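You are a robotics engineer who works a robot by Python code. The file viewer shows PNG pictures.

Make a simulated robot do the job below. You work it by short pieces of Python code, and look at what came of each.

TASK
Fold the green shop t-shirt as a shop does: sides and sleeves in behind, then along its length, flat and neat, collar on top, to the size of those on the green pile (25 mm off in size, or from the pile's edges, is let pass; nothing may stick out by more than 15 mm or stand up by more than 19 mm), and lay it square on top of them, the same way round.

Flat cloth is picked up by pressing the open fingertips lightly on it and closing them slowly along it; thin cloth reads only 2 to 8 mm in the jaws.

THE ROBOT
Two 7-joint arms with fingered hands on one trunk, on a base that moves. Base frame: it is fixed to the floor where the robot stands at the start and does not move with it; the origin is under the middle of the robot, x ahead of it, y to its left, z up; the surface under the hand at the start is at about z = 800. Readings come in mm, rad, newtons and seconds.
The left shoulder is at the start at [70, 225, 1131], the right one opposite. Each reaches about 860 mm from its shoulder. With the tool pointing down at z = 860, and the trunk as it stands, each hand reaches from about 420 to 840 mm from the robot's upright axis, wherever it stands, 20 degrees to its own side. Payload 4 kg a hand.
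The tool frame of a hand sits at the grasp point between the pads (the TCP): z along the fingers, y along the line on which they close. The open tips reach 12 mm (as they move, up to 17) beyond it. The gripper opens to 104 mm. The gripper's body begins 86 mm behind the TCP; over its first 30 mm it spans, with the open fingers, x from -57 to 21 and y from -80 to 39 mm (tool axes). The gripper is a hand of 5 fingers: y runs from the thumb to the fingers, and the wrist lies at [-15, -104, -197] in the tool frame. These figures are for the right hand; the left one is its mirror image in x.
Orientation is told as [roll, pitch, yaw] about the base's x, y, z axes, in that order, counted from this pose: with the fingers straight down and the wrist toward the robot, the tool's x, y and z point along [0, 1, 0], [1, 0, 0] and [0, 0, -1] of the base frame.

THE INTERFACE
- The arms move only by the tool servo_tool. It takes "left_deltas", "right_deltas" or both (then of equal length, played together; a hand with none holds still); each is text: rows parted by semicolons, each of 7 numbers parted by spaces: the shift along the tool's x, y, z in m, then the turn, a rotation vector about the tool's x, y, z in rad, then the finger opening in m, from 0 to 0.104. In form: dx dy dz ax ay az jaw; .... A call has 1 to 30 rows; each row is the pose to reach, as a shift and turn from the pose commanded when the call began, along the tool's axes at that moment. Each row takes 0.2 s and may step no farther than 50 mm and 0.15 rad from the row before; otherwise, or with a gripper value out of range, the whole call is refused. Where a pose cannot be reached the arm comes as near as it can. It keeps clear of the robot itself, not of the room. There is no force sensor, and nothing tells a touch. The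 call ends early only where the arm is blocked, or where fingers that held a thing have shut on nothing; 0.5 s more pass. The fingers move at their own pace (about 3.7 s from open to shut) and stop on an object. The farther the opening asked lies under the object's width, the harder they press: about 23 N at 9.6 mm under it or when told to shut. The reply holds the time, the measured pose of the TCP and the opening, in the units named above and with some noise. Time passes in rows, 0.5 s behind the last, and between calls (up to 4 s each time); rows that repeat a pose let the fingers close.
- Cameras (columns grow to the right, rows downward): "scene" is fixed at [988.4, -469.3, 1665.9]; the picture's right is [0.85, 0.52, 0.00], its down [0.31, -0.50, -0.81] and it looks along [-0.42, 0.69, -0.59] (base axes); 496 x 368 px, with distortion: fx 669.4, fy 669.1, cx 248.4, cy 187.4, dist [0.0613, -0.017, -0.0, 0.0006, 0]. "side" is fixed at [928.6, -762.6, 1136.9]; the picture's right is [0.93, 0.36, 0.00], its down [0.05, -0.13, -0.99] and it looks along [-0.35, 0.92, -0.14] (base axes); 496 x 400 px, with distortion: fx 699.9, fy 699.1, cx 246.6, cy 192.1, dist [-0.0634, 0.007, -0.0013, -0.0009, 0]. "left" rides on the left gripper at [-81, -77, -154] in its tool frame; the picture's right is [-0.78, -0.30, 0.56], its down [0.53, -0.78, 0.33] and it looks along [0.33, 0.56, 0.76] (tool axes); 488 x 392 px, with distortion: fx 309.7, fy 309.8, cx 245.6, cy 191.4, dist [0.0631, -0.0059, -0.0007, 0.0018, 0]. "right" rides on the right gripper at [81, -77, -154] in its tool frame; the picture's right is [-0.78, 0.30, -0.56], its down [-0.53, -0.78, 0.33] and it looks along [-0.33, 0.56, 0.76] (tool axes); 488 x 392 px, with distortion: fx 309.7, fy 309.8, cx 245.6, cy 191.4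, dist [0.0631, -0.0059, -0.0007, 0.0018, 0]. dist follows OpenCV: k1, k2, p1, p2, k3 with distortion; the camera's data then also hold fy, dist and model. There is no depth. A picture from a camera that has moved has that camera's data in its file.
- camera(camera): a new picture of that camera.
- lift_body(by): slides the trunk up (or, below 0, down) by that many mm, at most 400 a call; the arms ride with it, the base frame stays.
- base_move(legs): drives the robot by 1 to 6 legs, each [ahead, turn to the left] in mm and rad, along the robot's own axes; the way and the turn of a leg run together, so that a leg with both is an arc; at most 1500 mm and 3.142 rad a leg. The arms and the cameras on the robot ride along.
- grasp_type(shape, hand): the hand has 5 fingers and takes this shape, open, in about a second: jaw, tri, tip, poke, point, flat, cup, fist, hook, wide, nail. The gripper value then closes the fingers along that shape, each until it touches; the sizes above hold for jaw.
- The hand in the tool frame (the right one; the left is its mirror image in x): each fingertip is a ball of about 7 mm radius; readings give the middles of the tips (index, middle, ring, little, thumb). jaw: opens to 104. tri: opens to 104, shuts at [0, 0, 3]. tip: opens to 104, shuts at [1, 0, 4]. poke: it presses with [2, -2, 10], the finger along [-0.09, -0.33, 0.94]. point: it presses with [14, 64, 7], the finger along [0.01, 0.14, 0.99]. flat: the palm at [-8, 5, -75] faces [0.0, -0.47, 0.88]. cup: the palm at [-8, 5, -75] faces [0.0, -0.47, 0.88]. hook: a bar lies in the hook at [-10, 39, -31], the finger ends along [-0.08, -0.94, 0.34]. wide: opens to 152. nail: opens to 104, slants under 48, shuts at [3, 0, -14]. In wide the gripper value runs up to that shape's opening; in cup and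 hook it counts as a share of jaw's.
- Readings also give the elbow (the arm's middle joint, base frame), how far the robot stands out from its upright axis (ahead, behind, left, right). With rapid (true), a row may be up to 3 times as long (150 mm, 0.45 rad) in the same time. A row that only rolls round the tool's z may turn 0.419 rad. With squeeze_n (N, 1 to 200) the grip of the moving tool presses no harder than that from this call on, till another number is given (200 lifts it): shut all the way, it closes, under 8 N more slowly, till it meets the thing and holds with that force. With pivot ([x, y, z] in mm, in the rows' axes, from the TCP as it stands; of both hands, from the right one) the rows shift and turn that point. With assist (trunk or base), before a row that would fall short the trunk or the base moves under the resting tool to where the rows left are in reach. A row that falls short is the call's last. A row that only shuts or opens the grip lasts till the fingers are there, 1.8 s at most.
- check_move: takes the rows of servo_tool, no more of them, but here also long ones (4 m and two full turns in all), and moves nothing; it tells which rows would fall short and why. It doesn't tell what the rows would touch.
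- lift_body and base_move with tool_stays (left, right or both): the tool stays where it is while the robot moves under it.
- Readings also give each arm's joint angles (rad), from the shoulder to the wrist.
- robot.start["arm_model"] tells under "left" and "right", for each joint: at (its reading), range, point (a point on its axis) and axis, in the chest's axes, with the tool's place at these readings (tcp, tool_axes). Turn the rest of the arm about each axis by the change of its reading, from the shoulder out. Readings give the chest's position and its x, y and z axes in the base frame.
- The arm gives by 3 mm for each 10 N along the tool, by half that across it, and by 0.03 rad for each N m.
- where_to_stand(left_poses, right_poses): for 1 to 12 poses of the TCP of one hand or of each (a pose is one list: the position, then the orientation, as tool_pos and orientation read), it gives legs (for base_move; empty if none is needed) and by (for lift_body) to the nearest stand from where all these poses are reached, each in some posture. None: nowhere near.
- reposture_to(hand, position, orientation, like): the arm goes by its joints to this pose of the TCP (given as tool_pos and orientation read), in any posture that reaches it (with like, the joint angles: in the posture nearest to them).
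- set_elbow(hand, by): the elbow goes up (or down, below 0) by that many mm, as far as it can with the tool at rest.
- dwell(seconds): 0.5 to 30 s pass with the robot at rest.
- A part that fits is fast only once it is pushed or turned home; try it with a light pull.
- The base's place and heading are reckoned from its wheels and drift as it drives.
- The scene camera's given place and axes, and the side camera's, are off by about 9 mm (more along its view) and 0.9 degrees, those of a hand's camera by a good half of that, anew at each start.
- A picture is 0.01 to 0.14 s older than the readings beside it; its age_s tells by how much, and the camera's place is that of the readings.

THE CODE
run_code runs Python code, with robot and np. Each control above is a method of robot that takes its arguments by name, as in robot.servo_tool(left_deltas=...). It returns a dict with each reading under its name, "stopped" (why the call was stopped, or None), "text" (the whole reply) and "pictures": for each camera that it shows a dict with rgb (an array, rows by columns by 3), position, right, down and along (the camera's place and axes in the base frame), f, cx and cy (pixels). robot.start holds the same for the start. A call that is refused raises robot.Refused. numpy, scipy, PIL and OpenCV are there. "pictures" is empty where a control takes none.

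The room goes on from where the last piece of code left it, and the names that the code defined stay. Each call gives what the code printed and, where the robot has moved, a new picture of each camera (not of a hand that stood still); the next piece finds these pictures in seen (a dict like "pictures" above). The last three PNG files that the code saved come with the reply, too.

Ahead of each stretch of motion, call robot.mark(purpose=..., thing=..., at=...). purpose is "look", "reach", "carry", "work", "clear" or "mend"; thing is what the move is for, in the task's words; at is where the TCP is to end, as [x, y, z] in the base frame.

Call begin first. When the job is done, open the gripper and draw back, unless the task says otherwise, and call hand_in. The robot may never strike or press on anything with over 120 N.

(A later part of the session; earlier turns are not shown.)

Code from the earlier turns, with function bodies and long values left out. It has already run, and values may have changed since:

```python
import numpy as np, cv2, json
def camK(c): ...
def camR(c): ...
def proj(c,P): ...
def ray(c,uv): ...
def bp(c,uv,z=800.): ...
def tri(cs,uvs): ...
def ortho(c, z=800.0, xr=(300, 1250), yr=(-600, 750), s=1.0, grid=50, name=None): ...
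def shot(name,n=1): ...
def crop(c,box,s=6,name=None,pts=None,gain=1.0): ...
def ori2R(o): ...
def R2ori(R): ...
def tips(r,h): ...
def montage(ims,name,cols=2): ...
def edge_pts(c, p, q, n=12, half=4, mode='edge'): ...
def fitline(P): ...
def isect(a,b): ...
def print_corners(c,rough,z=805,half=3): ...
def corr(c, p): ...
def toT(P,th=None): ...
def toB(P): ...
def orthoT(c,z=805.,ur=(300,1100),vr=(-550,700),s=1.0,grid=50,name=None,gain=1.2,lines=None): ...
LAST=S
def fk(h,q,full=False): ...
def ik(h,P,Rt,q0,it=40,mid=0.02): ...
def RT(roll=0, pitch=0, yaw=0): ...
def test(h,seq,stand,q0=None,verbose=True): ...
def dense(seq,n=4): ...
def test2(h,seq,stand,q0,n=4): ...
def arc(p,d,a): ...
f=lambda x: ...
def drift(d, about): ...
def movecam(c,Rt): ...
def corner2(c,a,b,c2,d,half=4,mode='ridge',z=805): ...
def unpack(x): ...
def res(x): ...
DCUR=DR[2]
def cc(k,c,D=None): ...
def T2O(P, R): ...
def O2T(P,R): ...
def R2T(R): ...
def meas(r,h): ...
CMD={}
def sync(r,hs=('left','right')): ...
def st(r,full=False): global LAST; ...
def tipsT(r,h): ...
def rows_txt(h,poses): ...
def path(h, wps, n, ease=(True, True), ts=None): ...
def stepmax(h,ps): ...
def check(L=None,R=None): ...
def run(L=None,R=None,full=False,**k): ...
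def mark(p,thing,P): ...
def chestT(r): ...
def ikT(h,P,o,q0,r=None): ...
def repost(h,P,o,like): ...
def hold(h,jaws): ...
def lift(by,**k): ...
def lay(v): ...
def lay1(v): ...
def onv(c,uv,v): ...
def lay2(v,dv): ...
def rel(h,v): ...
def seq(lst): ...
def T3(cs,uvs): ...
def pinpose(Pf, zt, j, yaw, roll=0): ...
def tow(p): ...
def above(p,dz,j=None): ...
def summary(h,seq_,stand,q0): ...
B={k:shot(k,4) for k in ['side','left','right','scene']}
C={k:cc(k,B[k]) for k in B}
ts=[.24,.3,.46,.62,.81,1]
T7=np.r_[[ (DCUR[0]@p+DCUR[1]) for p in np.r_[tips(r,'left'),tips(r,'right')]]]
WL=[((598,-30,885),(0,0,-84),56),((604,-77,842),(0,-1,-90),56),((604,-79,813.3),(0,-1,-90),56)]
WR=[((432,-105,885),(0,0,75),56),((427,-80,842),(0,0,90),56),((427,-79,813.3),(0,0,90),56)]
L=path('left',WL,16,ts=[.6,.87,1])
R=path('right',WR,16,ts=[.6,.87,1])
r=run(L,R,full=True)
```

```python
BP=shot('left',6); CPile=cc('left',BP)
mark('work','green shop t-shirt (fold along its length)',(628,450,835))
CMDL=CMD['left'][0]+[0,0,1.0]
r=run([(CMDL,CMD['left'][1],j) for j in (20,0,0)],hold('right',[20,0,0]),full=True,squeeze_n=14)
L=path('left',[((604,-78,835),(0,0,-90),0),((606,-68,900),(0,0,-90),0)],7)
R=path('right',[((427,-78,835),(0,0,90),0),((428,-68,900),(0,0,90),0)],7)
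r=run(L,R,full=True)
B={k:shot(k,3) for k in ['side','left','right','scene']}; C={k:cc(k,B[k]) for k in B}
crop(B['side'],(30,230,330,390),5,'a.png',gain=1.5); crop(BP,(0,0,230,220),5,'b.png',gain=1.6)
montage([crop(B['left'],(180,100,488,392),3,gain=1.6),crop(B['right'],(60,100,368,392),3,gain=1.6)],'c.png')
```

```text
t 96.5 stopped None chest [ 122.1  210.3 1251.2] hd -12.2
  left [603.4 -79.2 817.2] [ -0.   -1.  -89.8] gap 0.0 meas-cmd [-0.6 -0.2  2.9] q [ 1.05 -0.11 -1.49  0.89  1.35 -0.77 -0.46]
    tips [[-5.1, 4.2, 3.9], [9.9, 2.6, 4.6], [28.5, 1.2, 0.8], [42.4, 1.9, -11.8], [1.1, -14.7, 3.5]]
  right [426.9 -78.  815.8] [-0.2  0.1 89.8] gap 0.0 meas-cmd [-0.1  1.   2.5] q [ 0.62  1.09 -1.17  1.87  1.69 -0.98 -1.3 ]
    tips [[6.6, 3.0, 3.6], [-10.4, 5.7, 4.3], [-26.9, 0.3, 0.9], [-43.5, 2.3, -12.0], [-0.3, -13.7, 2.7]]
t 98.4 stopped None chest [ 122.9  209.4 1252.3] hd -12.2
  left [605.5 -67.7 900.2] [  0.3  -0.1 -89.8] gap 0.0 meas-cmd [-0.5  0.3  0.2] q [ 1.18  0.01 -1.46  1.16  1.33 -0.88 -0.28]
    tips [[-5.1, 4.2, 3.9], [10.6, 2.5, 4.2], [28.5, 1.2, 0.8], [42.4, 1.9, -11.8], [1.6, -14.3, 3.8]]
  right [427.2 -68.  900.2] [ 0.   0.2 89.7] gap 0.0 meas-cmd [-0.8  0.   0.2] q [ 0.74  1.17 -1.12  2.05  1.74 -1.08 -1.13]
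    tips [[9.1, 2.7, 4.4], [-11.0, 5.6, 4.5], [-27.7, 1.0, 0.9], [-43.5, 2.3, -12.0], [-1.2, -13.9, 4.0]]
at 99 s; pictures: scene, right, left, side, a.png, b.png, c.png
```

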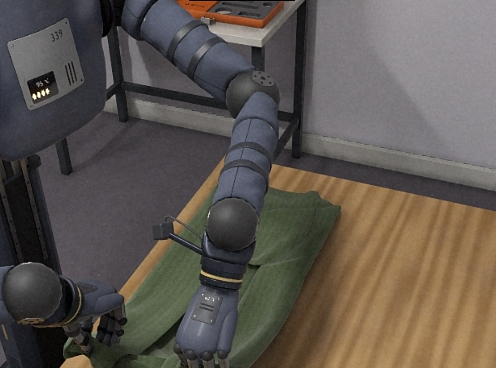

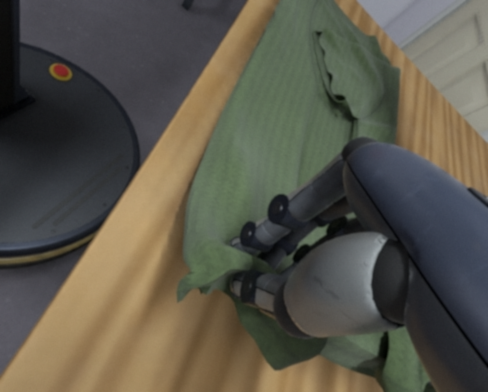

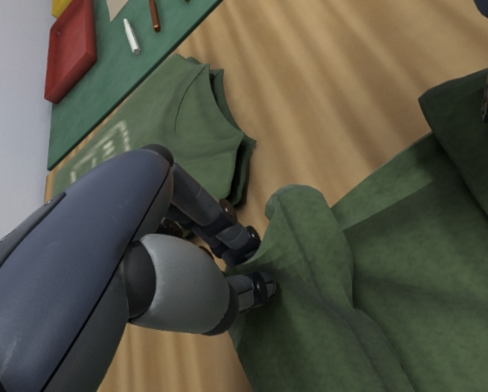

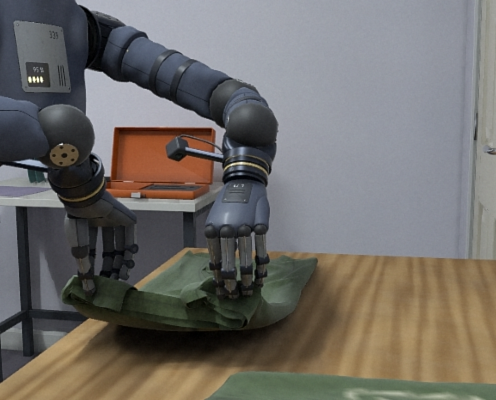

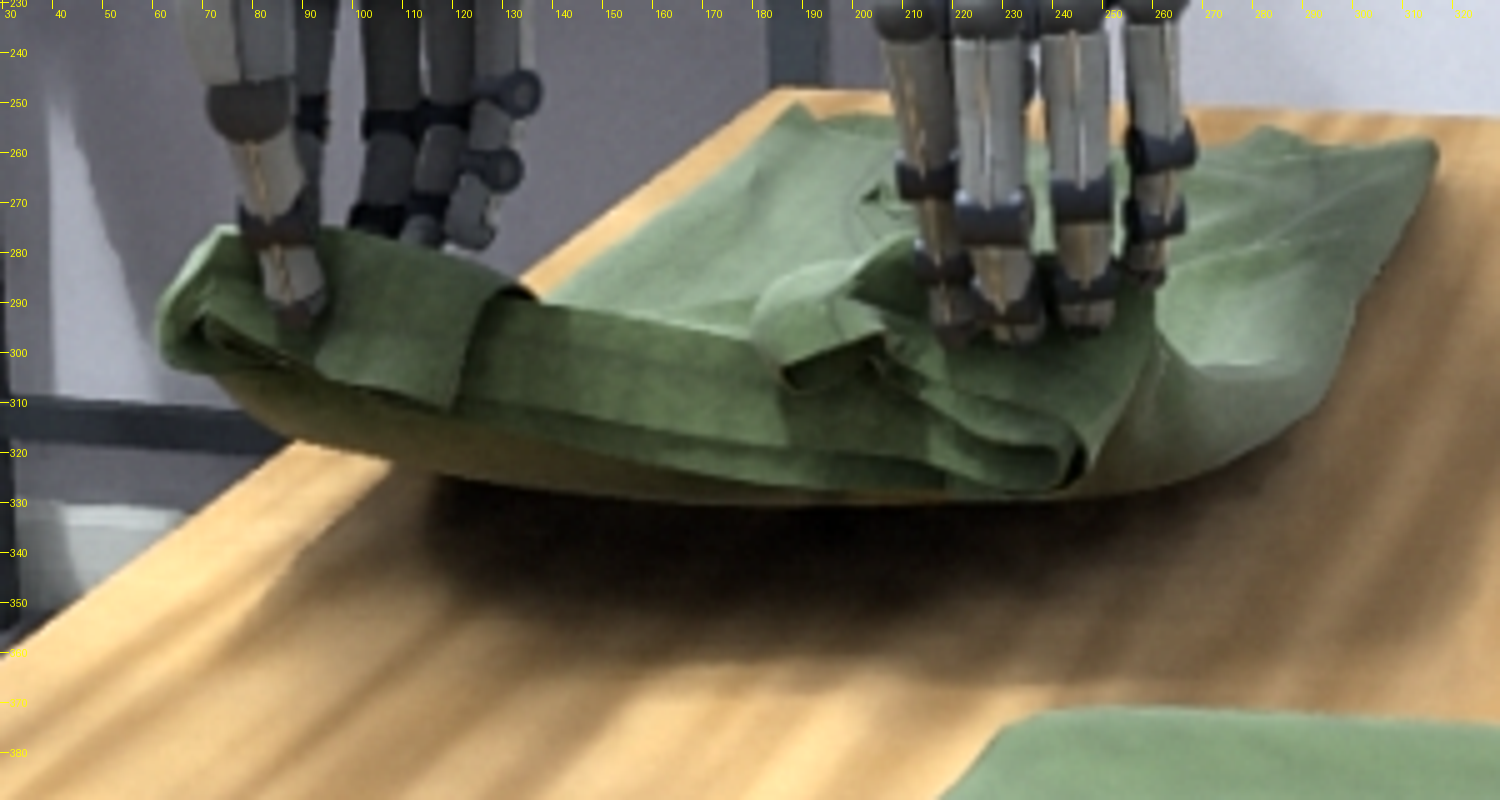

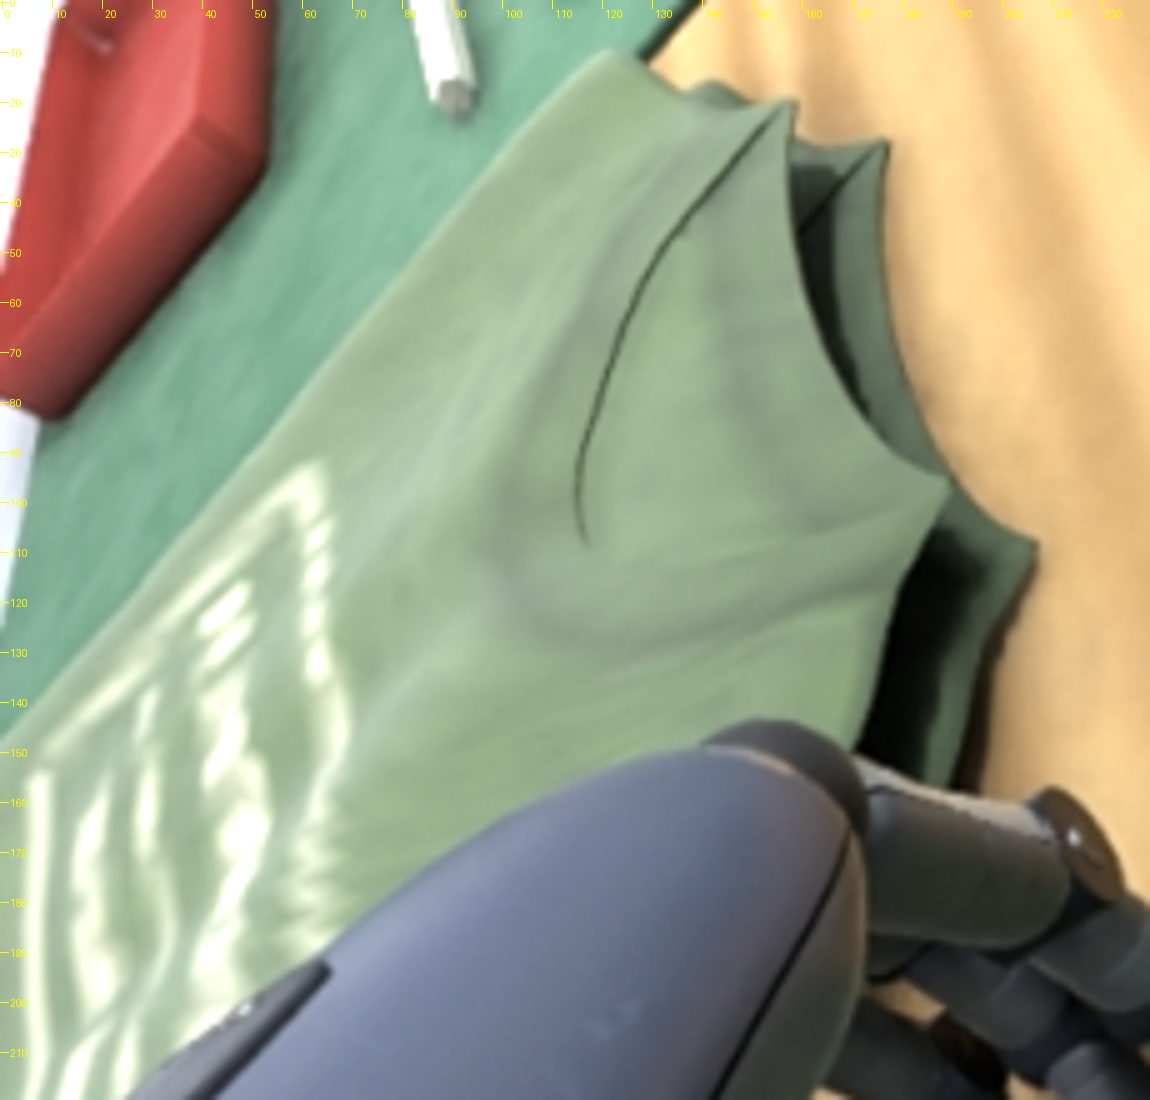

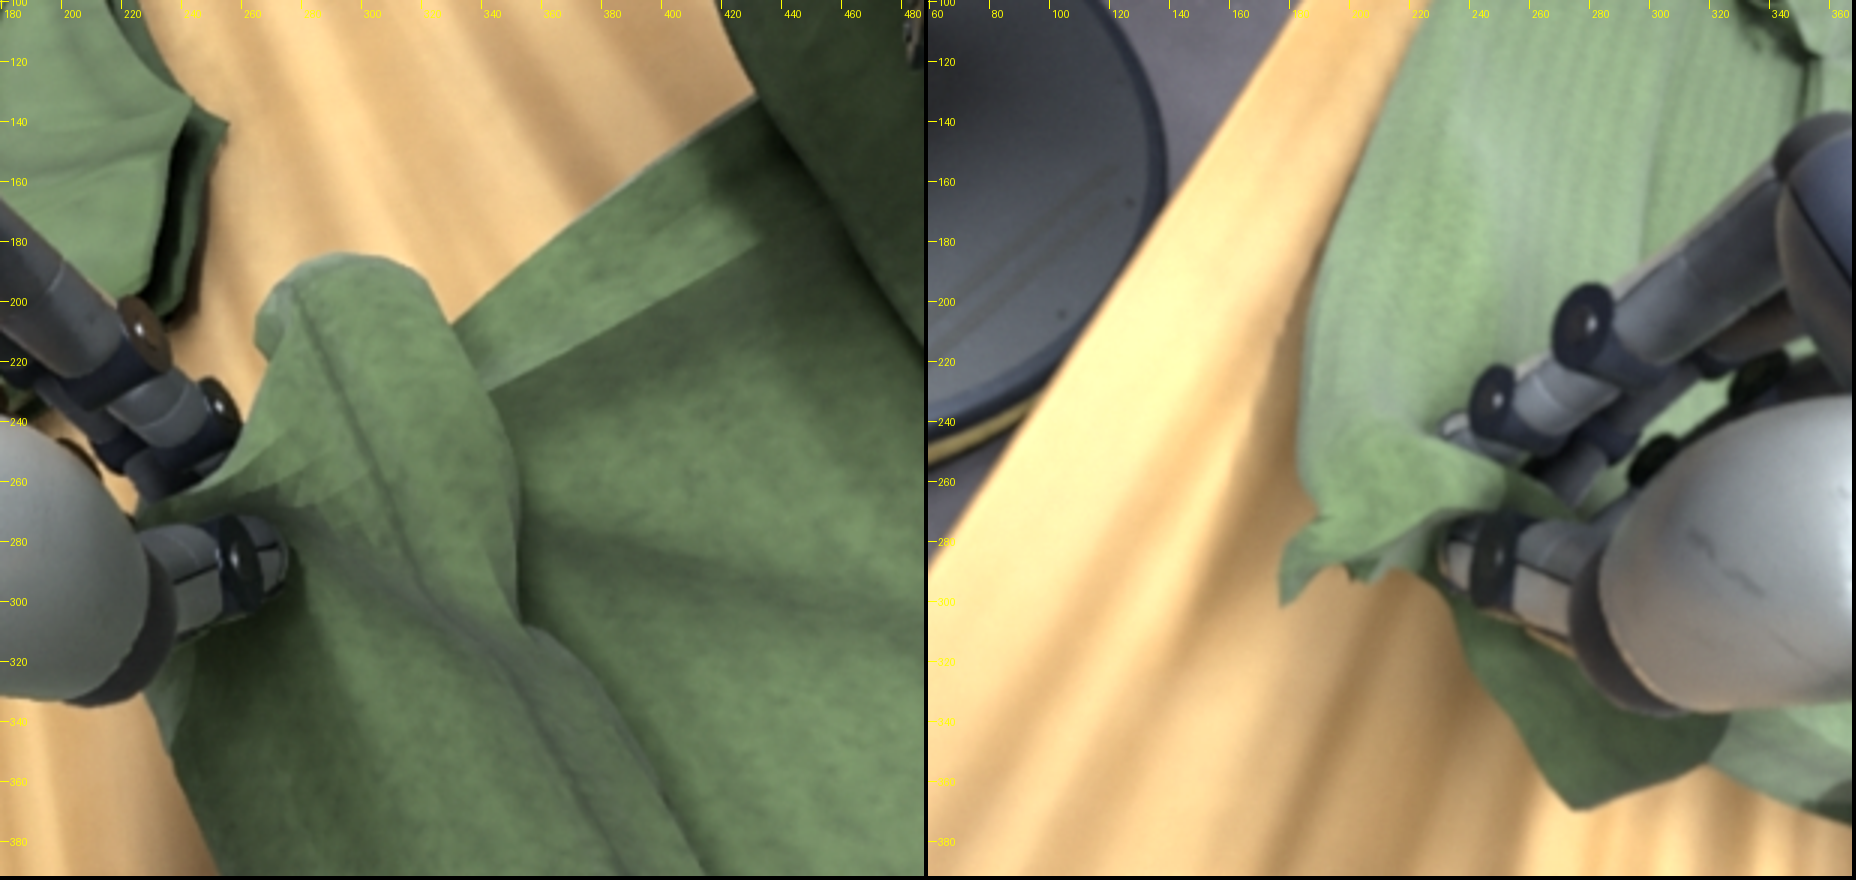

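```python
L=path('left',[((607,-40,1000),(0,0,-90),0),((609,10,1080),(0,0,-90),0),((611,110,1096),(0,0,-90),0)],15)
R=path('right',[((429,-40,1000),(0,0,90),0),((430,10,1080),(0,0,90),0),((432,110,1096),(0,3,90),0)],15)
r=run(L,R,full=True)
B={k:shot(k,3) for k in ['side','left','right','scene']}; C={k:cc(k,B[k]) for k in B}
crop(B['side'],(70,100,370,390),4,'a.png',gain=1.5); orthoT(C['scene'],810,(340,740),(-150,640),1.8,name='b.png',grid=25)
montage([crop(B['left'],(180,100,488,392),3,gain=1.6),crop(B['right'],(0,50,308,392),3,gain=1.6)],'c.png')
```

```text
t 102.1 stopped None chest [ 123.1  209.7 1252.8] hd -12.2
  left [ 610.8  109.9 1095.8] [  0.3  -0.1 -89.8] gap 0.0 meas-cmd [-0.2 -0.1 -0.2] q [ 1.4   0.55 -1.22  1.77  1.57 -1.22 -0.17]
    tips [[-5.1, 4.2, 3.9], [10.6, 2.5, 4.2], [28.5, 1.2, 0.8], [42.4, 1.9, -11.8], [1.6, -14.3, 3.8]]
  right [ 431.6  110.1 1095.9] [ 0.2  3.1 90.1] gap 0.0 meas-cmd [-0.4  0.1 -0.1] q [ 1.22  0.7  -1.05  2.27  1.74 -1.28 -0.28]
    tips [[7.6, 4.2, 4.6], [-10.4, 4.1, 4.5], [-27.7, 1.0, 0.9], [-43.5, 2.3, -12.0], [-1.0, -13.8, 4.3]]
at 103 s; pictures: scene, right, left, side, a.png, b.png, c.png
```

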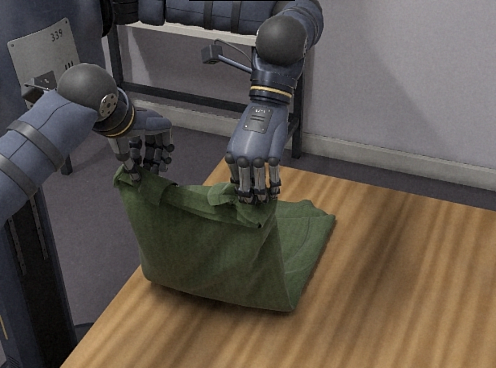

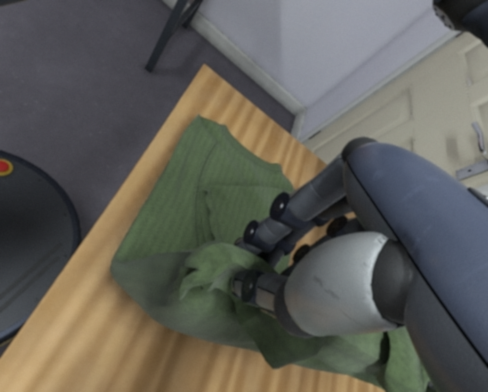

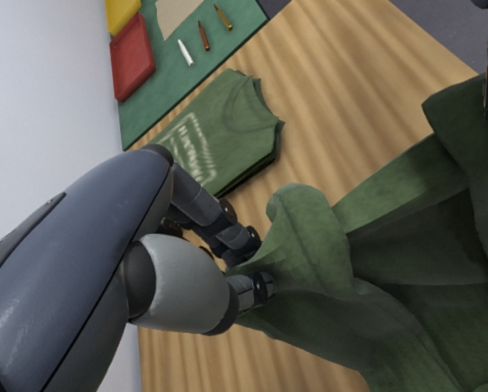

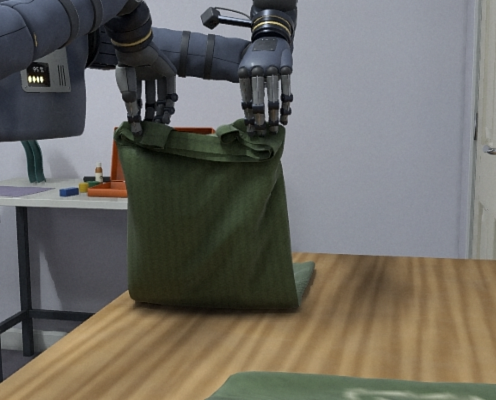

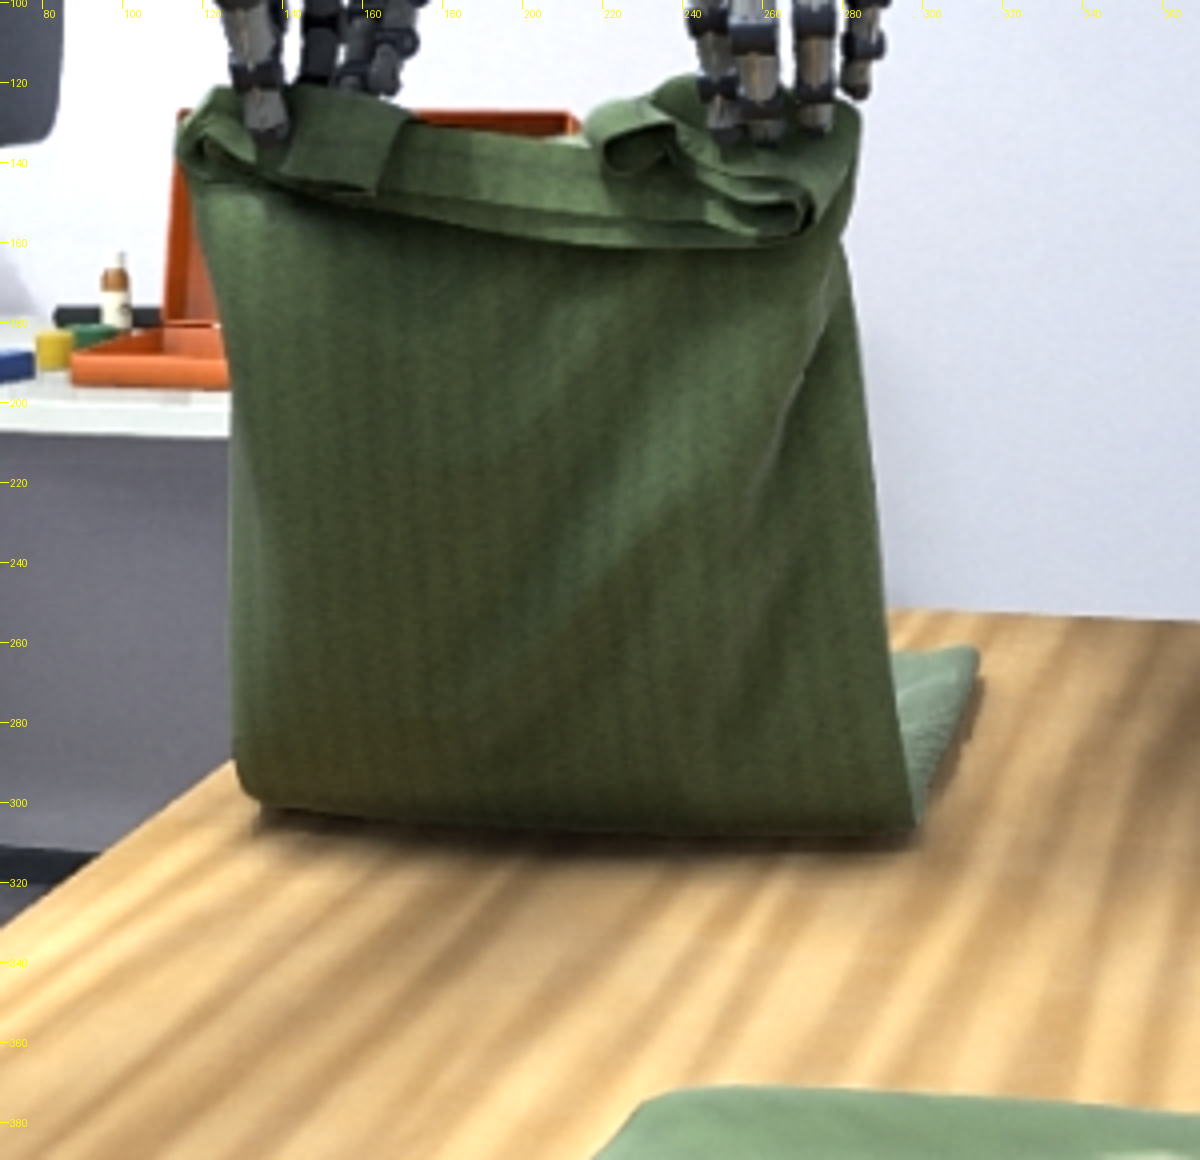

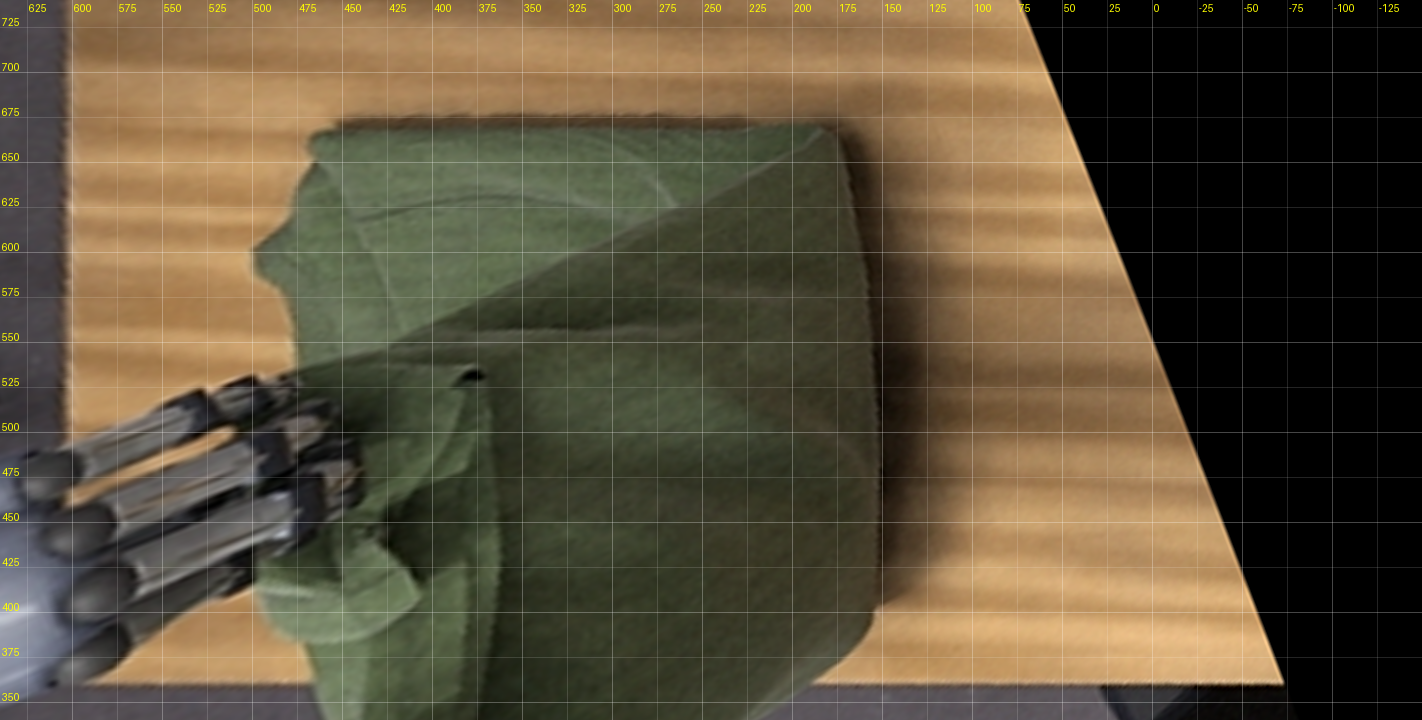

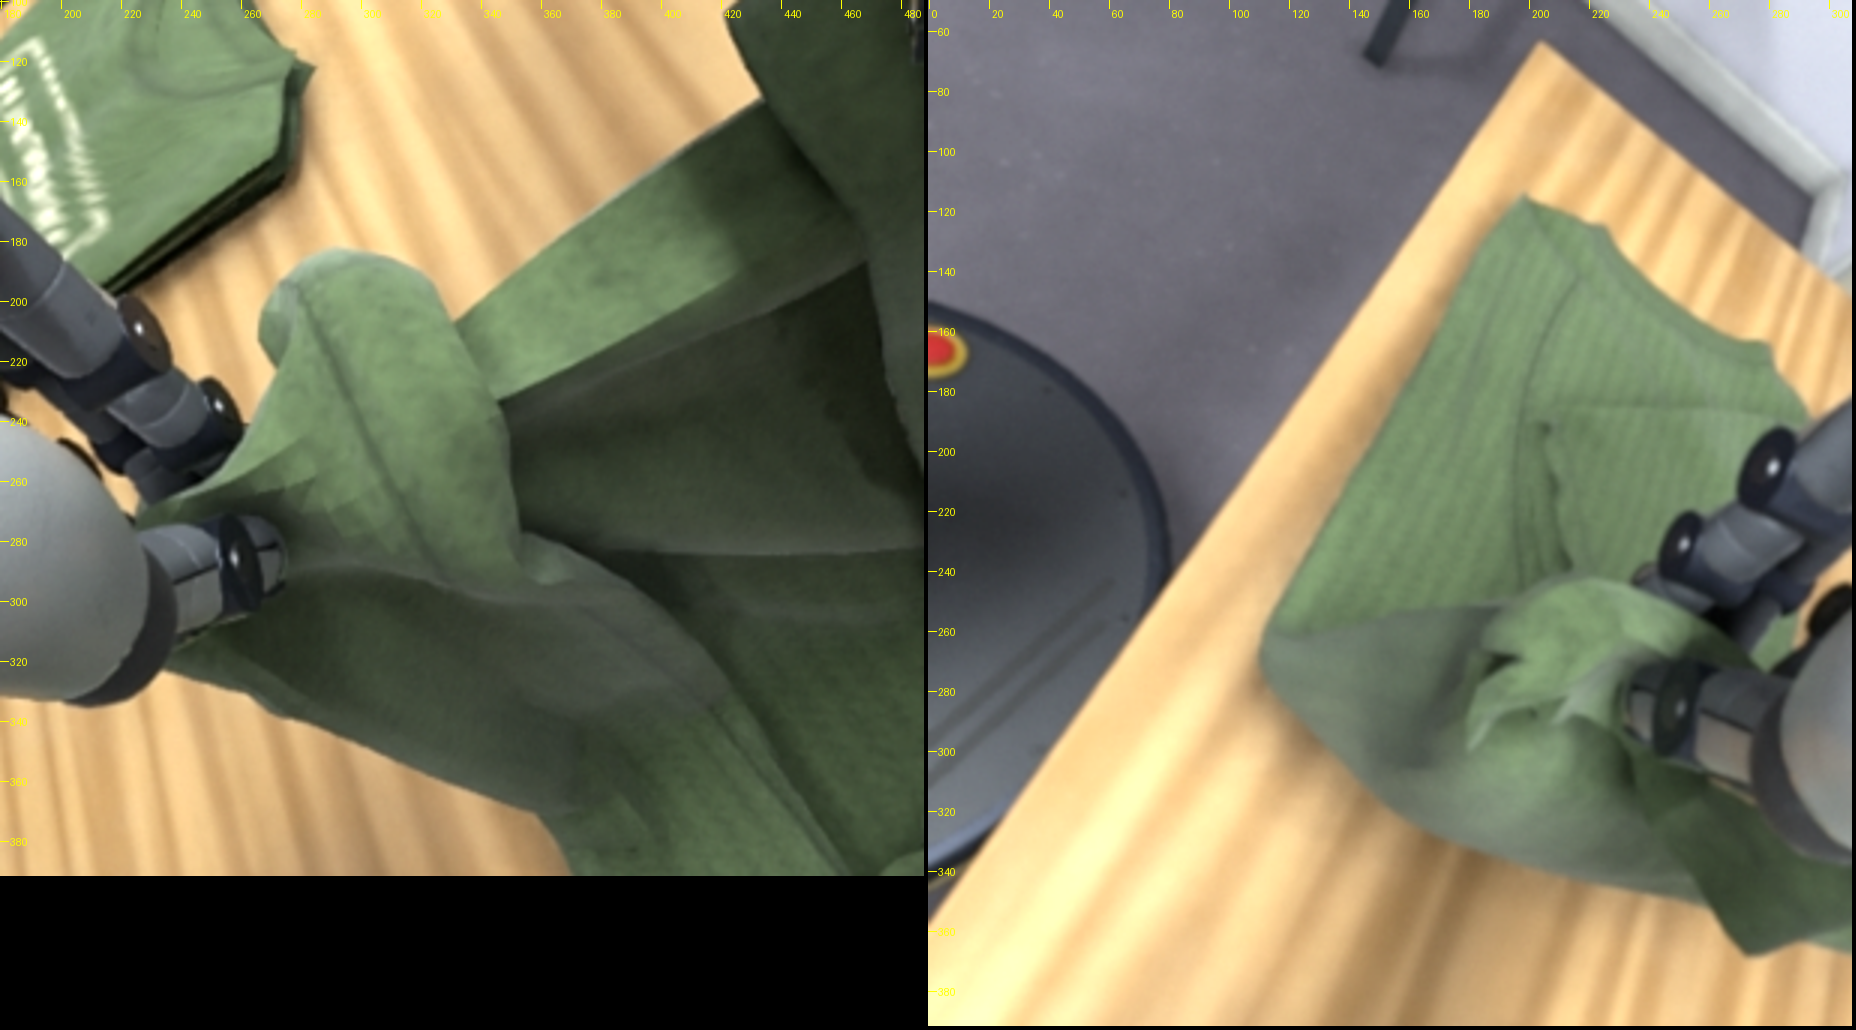

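```python
L=path('left',[((613,190,1088),(0,0,-90),0),((614,320,985),(0,4,-90),0),((615,410,897),(0,8,-90),0),((615,452,848),(0,8,-90),0)],20)
R=path('right',[((434,195,1088),(0,3,90),0),((436,328,985),(0,3,90),0),((437,420,897),(0,3,90),0),((437,462,848),(0,3,90),0)],20)
check(L,R)
```

```text
left 20 rows, max step 26.9 mm 0.018 rad
right 20 rows, max step 28.1 mm 0.000 rad
right hand would fall short: row 19, 20 (row 19: the arm would meet the robot's body; short by 7.0 mm and 0.0 rad; the last pose is in reach with the trunk moved by -50.0 mm; with assist the robot looks for a place from which the rows are in reach)
left fingertips at the last pose, as now bent (base frame): [[531.0, 545.0, 845.0], [546.0, 548.0, 845.0], [563.0, 554.0, 848.0], [577.0, 557.0, 861.0], [534.0, 563.0, 843.0]]
right fingertips at the last pose, as now bent (base frame): [[351.0, 533.0, 844.0], [367.0, 536.0, 844.0], [386.0, 536.0, 847.0], [400.0, 539.0, 860.0], [361.0, 518.0, 844.0]]
at 103 s; pictures: scene, side
```

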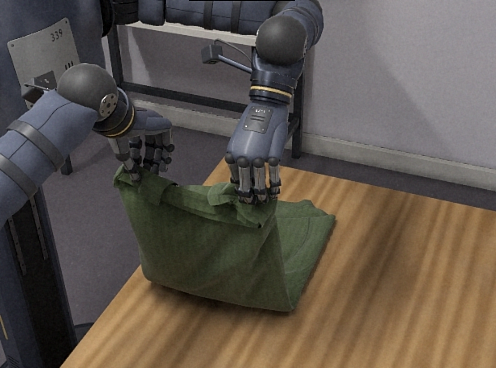

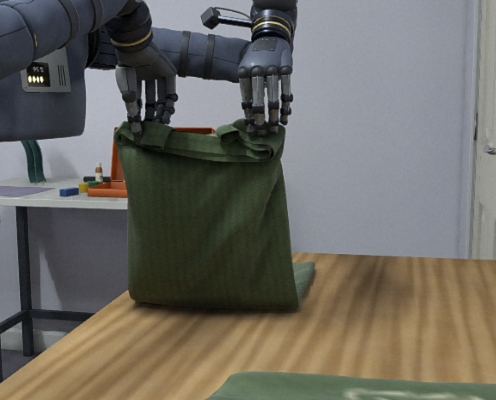

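```python
L=path('left',[((613,190,1088),(0,0,-90),0),((614,320,985),(0,4,-90),0)],12)
R=path('right',[((434,195,1088),(0,3,90),0),((436,328,985),(0,3,90),0)],12)
r=run(L,R)
r=robot.base_move(legs=[[0,0.47]],tool_stays='both'); st(r); print(r['text'][-400:])
B={k:shot(k,3) for k in ['side','left','right','scene']}; C={k:cc(k,B[k]) for k in B}
T7=np.r_[[ (DCUR[0]@p+DCUR[1]) for p in np.r_[tips(r,'left'),tips(r,'right')]]]
crop(B['side'],(120,150,340,330),6,'a.png',gain=1.5,pts=proj(C['side'],T7)); crop(B['scene'],(130,110,350,330),6,'b.png',gain=1.5,pts=proj(C['scene'],T7))
```

```text
t 105.9 stopped None chest [ 123.1  209.7 1251.4] hd -12.2
  left [613.  319.7 985.2] [  0.1   4.1 -90.1] gap 0.0 meas-cmd [-1.  -0.3  0.2] q [ 1.03  1.17 -1.16  1.93  1.83 -1.   -0.78]
  right [435.7 328.2 985.3] [ 0.1  3.2 90.1] gap 0.0 meas-cmd [-0.3  0.2  0.3] q [ 1.14  0.07 -1.45  1.94  1.18 -1.09  0.01]
t 110.7 stopped None chest [ 123.1  209.8 1252.8] hd 14.9
  left [612.7 320.7 985.5] [  0.    3.9 -90. ] gap 0.0 meas-cmd [-1.3  0.7  0.5] q [ 1.21  0.42 -1.27  1.48  1.77 -1.21 -0.91]
  right [435.9 328.4 984.9] [-0.1  3.  90.3] gap 0.0 meas-cmd [-0.1  0.4 -0.1] q [ 1.06  0.56 -1.37  2.3   0.96 -1.13  0.36]
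.5, 2.3, -12.0], [-1.0, -13.8, 4.3]]
right_joint angles: [1.065, 0.562, -1.367, 2.302, 0.96, -1.131, 0.363]
right_elbow: [545.0, 13.0, 1116.0]
trunk travel left (down, up): [-748.0, 192.0]
robot x, y, heading: [90.9, 228.2, 0.421]
stands out: [600.0, 270.0, 420.0, 450.0]
chest position: [90.8, 229.4, 1252.8]
chest axes: [[0.9112, 0.4121, -0.0002], [-0.4121, 0.9112, -0.0001], [0.0002, 0.0002, 1.0]]
at 111 s; pictures: scene, right, left, side, a.png, b.png
```

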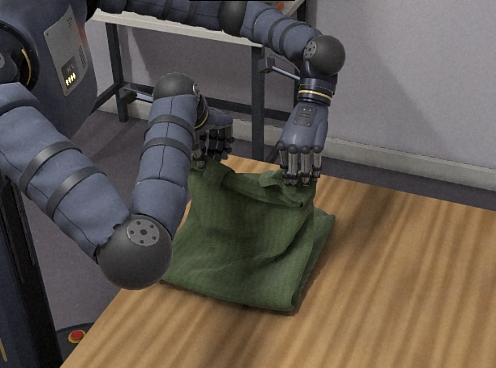

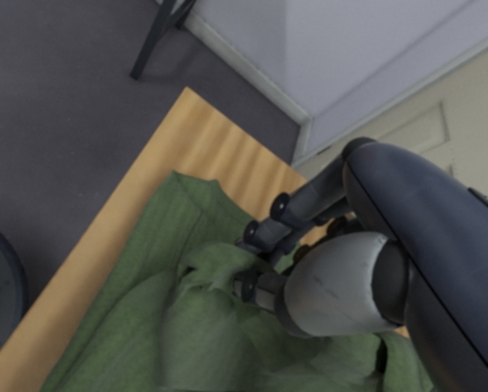

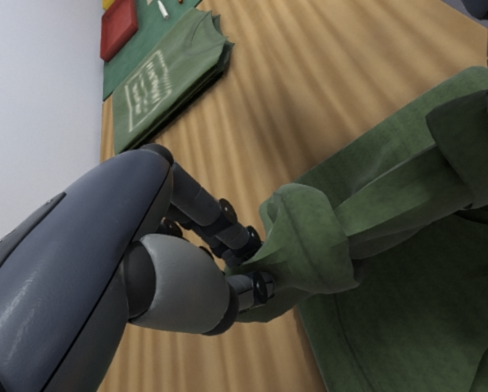

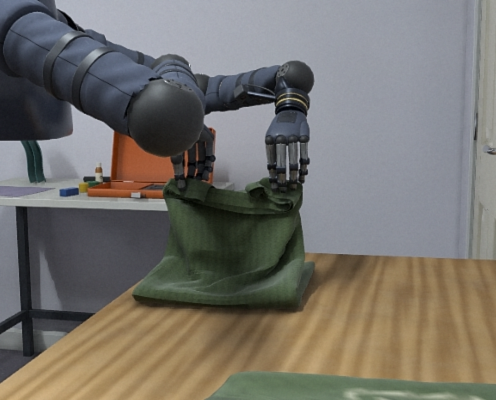

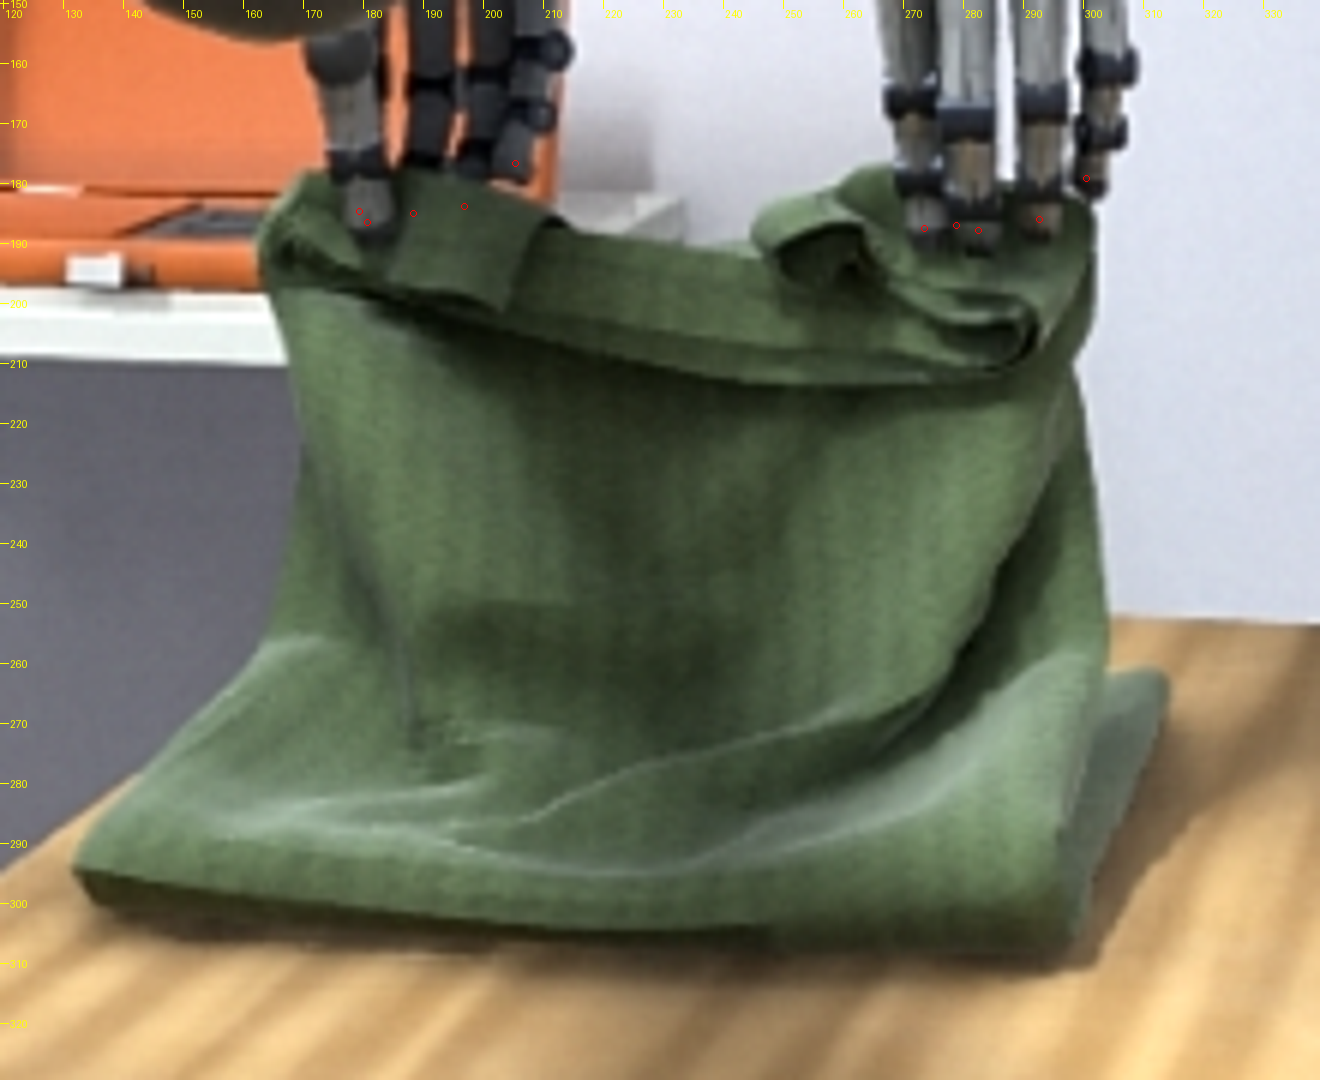

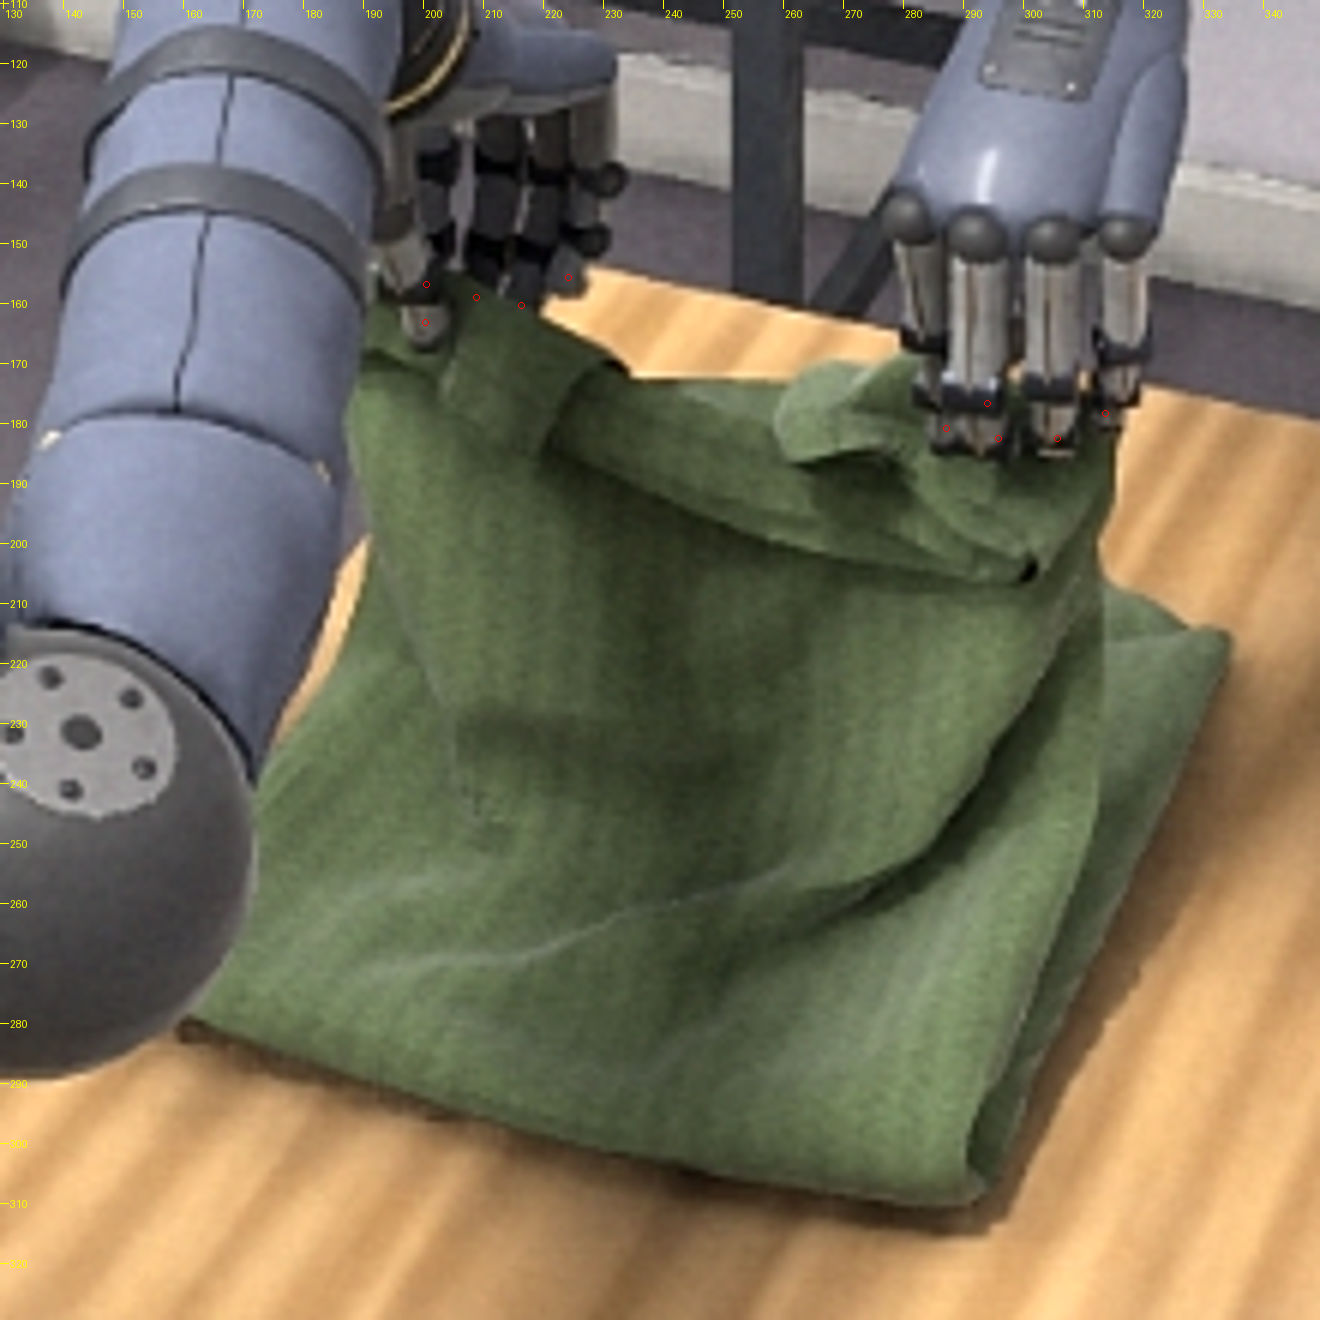

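```python
L=path('left',[((616,405,912),(0,4,-90),0),((617,455,848),(0,4,-90),0)],11)
R=path('right',[((437,413,912),(0,3,90),0),((437,463,848),(0,3,90),0)],11)
r=run(L,R)
B={k:shot(k,3) for k in ['side','left','right','scene']}; C={k:cc(k,B[k]) for k in B}
crop(B['side'],(120,200,340,330),6,'a.png',gain=1.5); orthoT(C['scene'],818,(340,740),(100,620),2.4,name='b.png',grid=25,gain=1.4)
montage([crop(B['left'],(180,30,488,392),3,gain=1.6),crop(B['right'],(0,100,308,392),3,gain=1.6)],'c.png')
```

```text
t 113.5 stopped None chest [ 123.1  209.7 1252.8] hd 14.9
  left [615.2 455.6 848.8] [  0.    3.9 -90. ] gap 0.0 meas-cmd [-1.8  0.6  0.8] q [ 1.    0.54 -1.24  1.17  1.83 -1.22 -1.43]
  right [436.2 462.9 847.8] [-0.1  3.  90.3] gap 0.0 meas-cmd [-0.8 -0.1 -0.2] q [ 0.88  0.16 -1.52  1.72  0.72 -0.92  0.26]
at 114 s; pictures: scene, right, left, side, a.png, b.png, c.png
```

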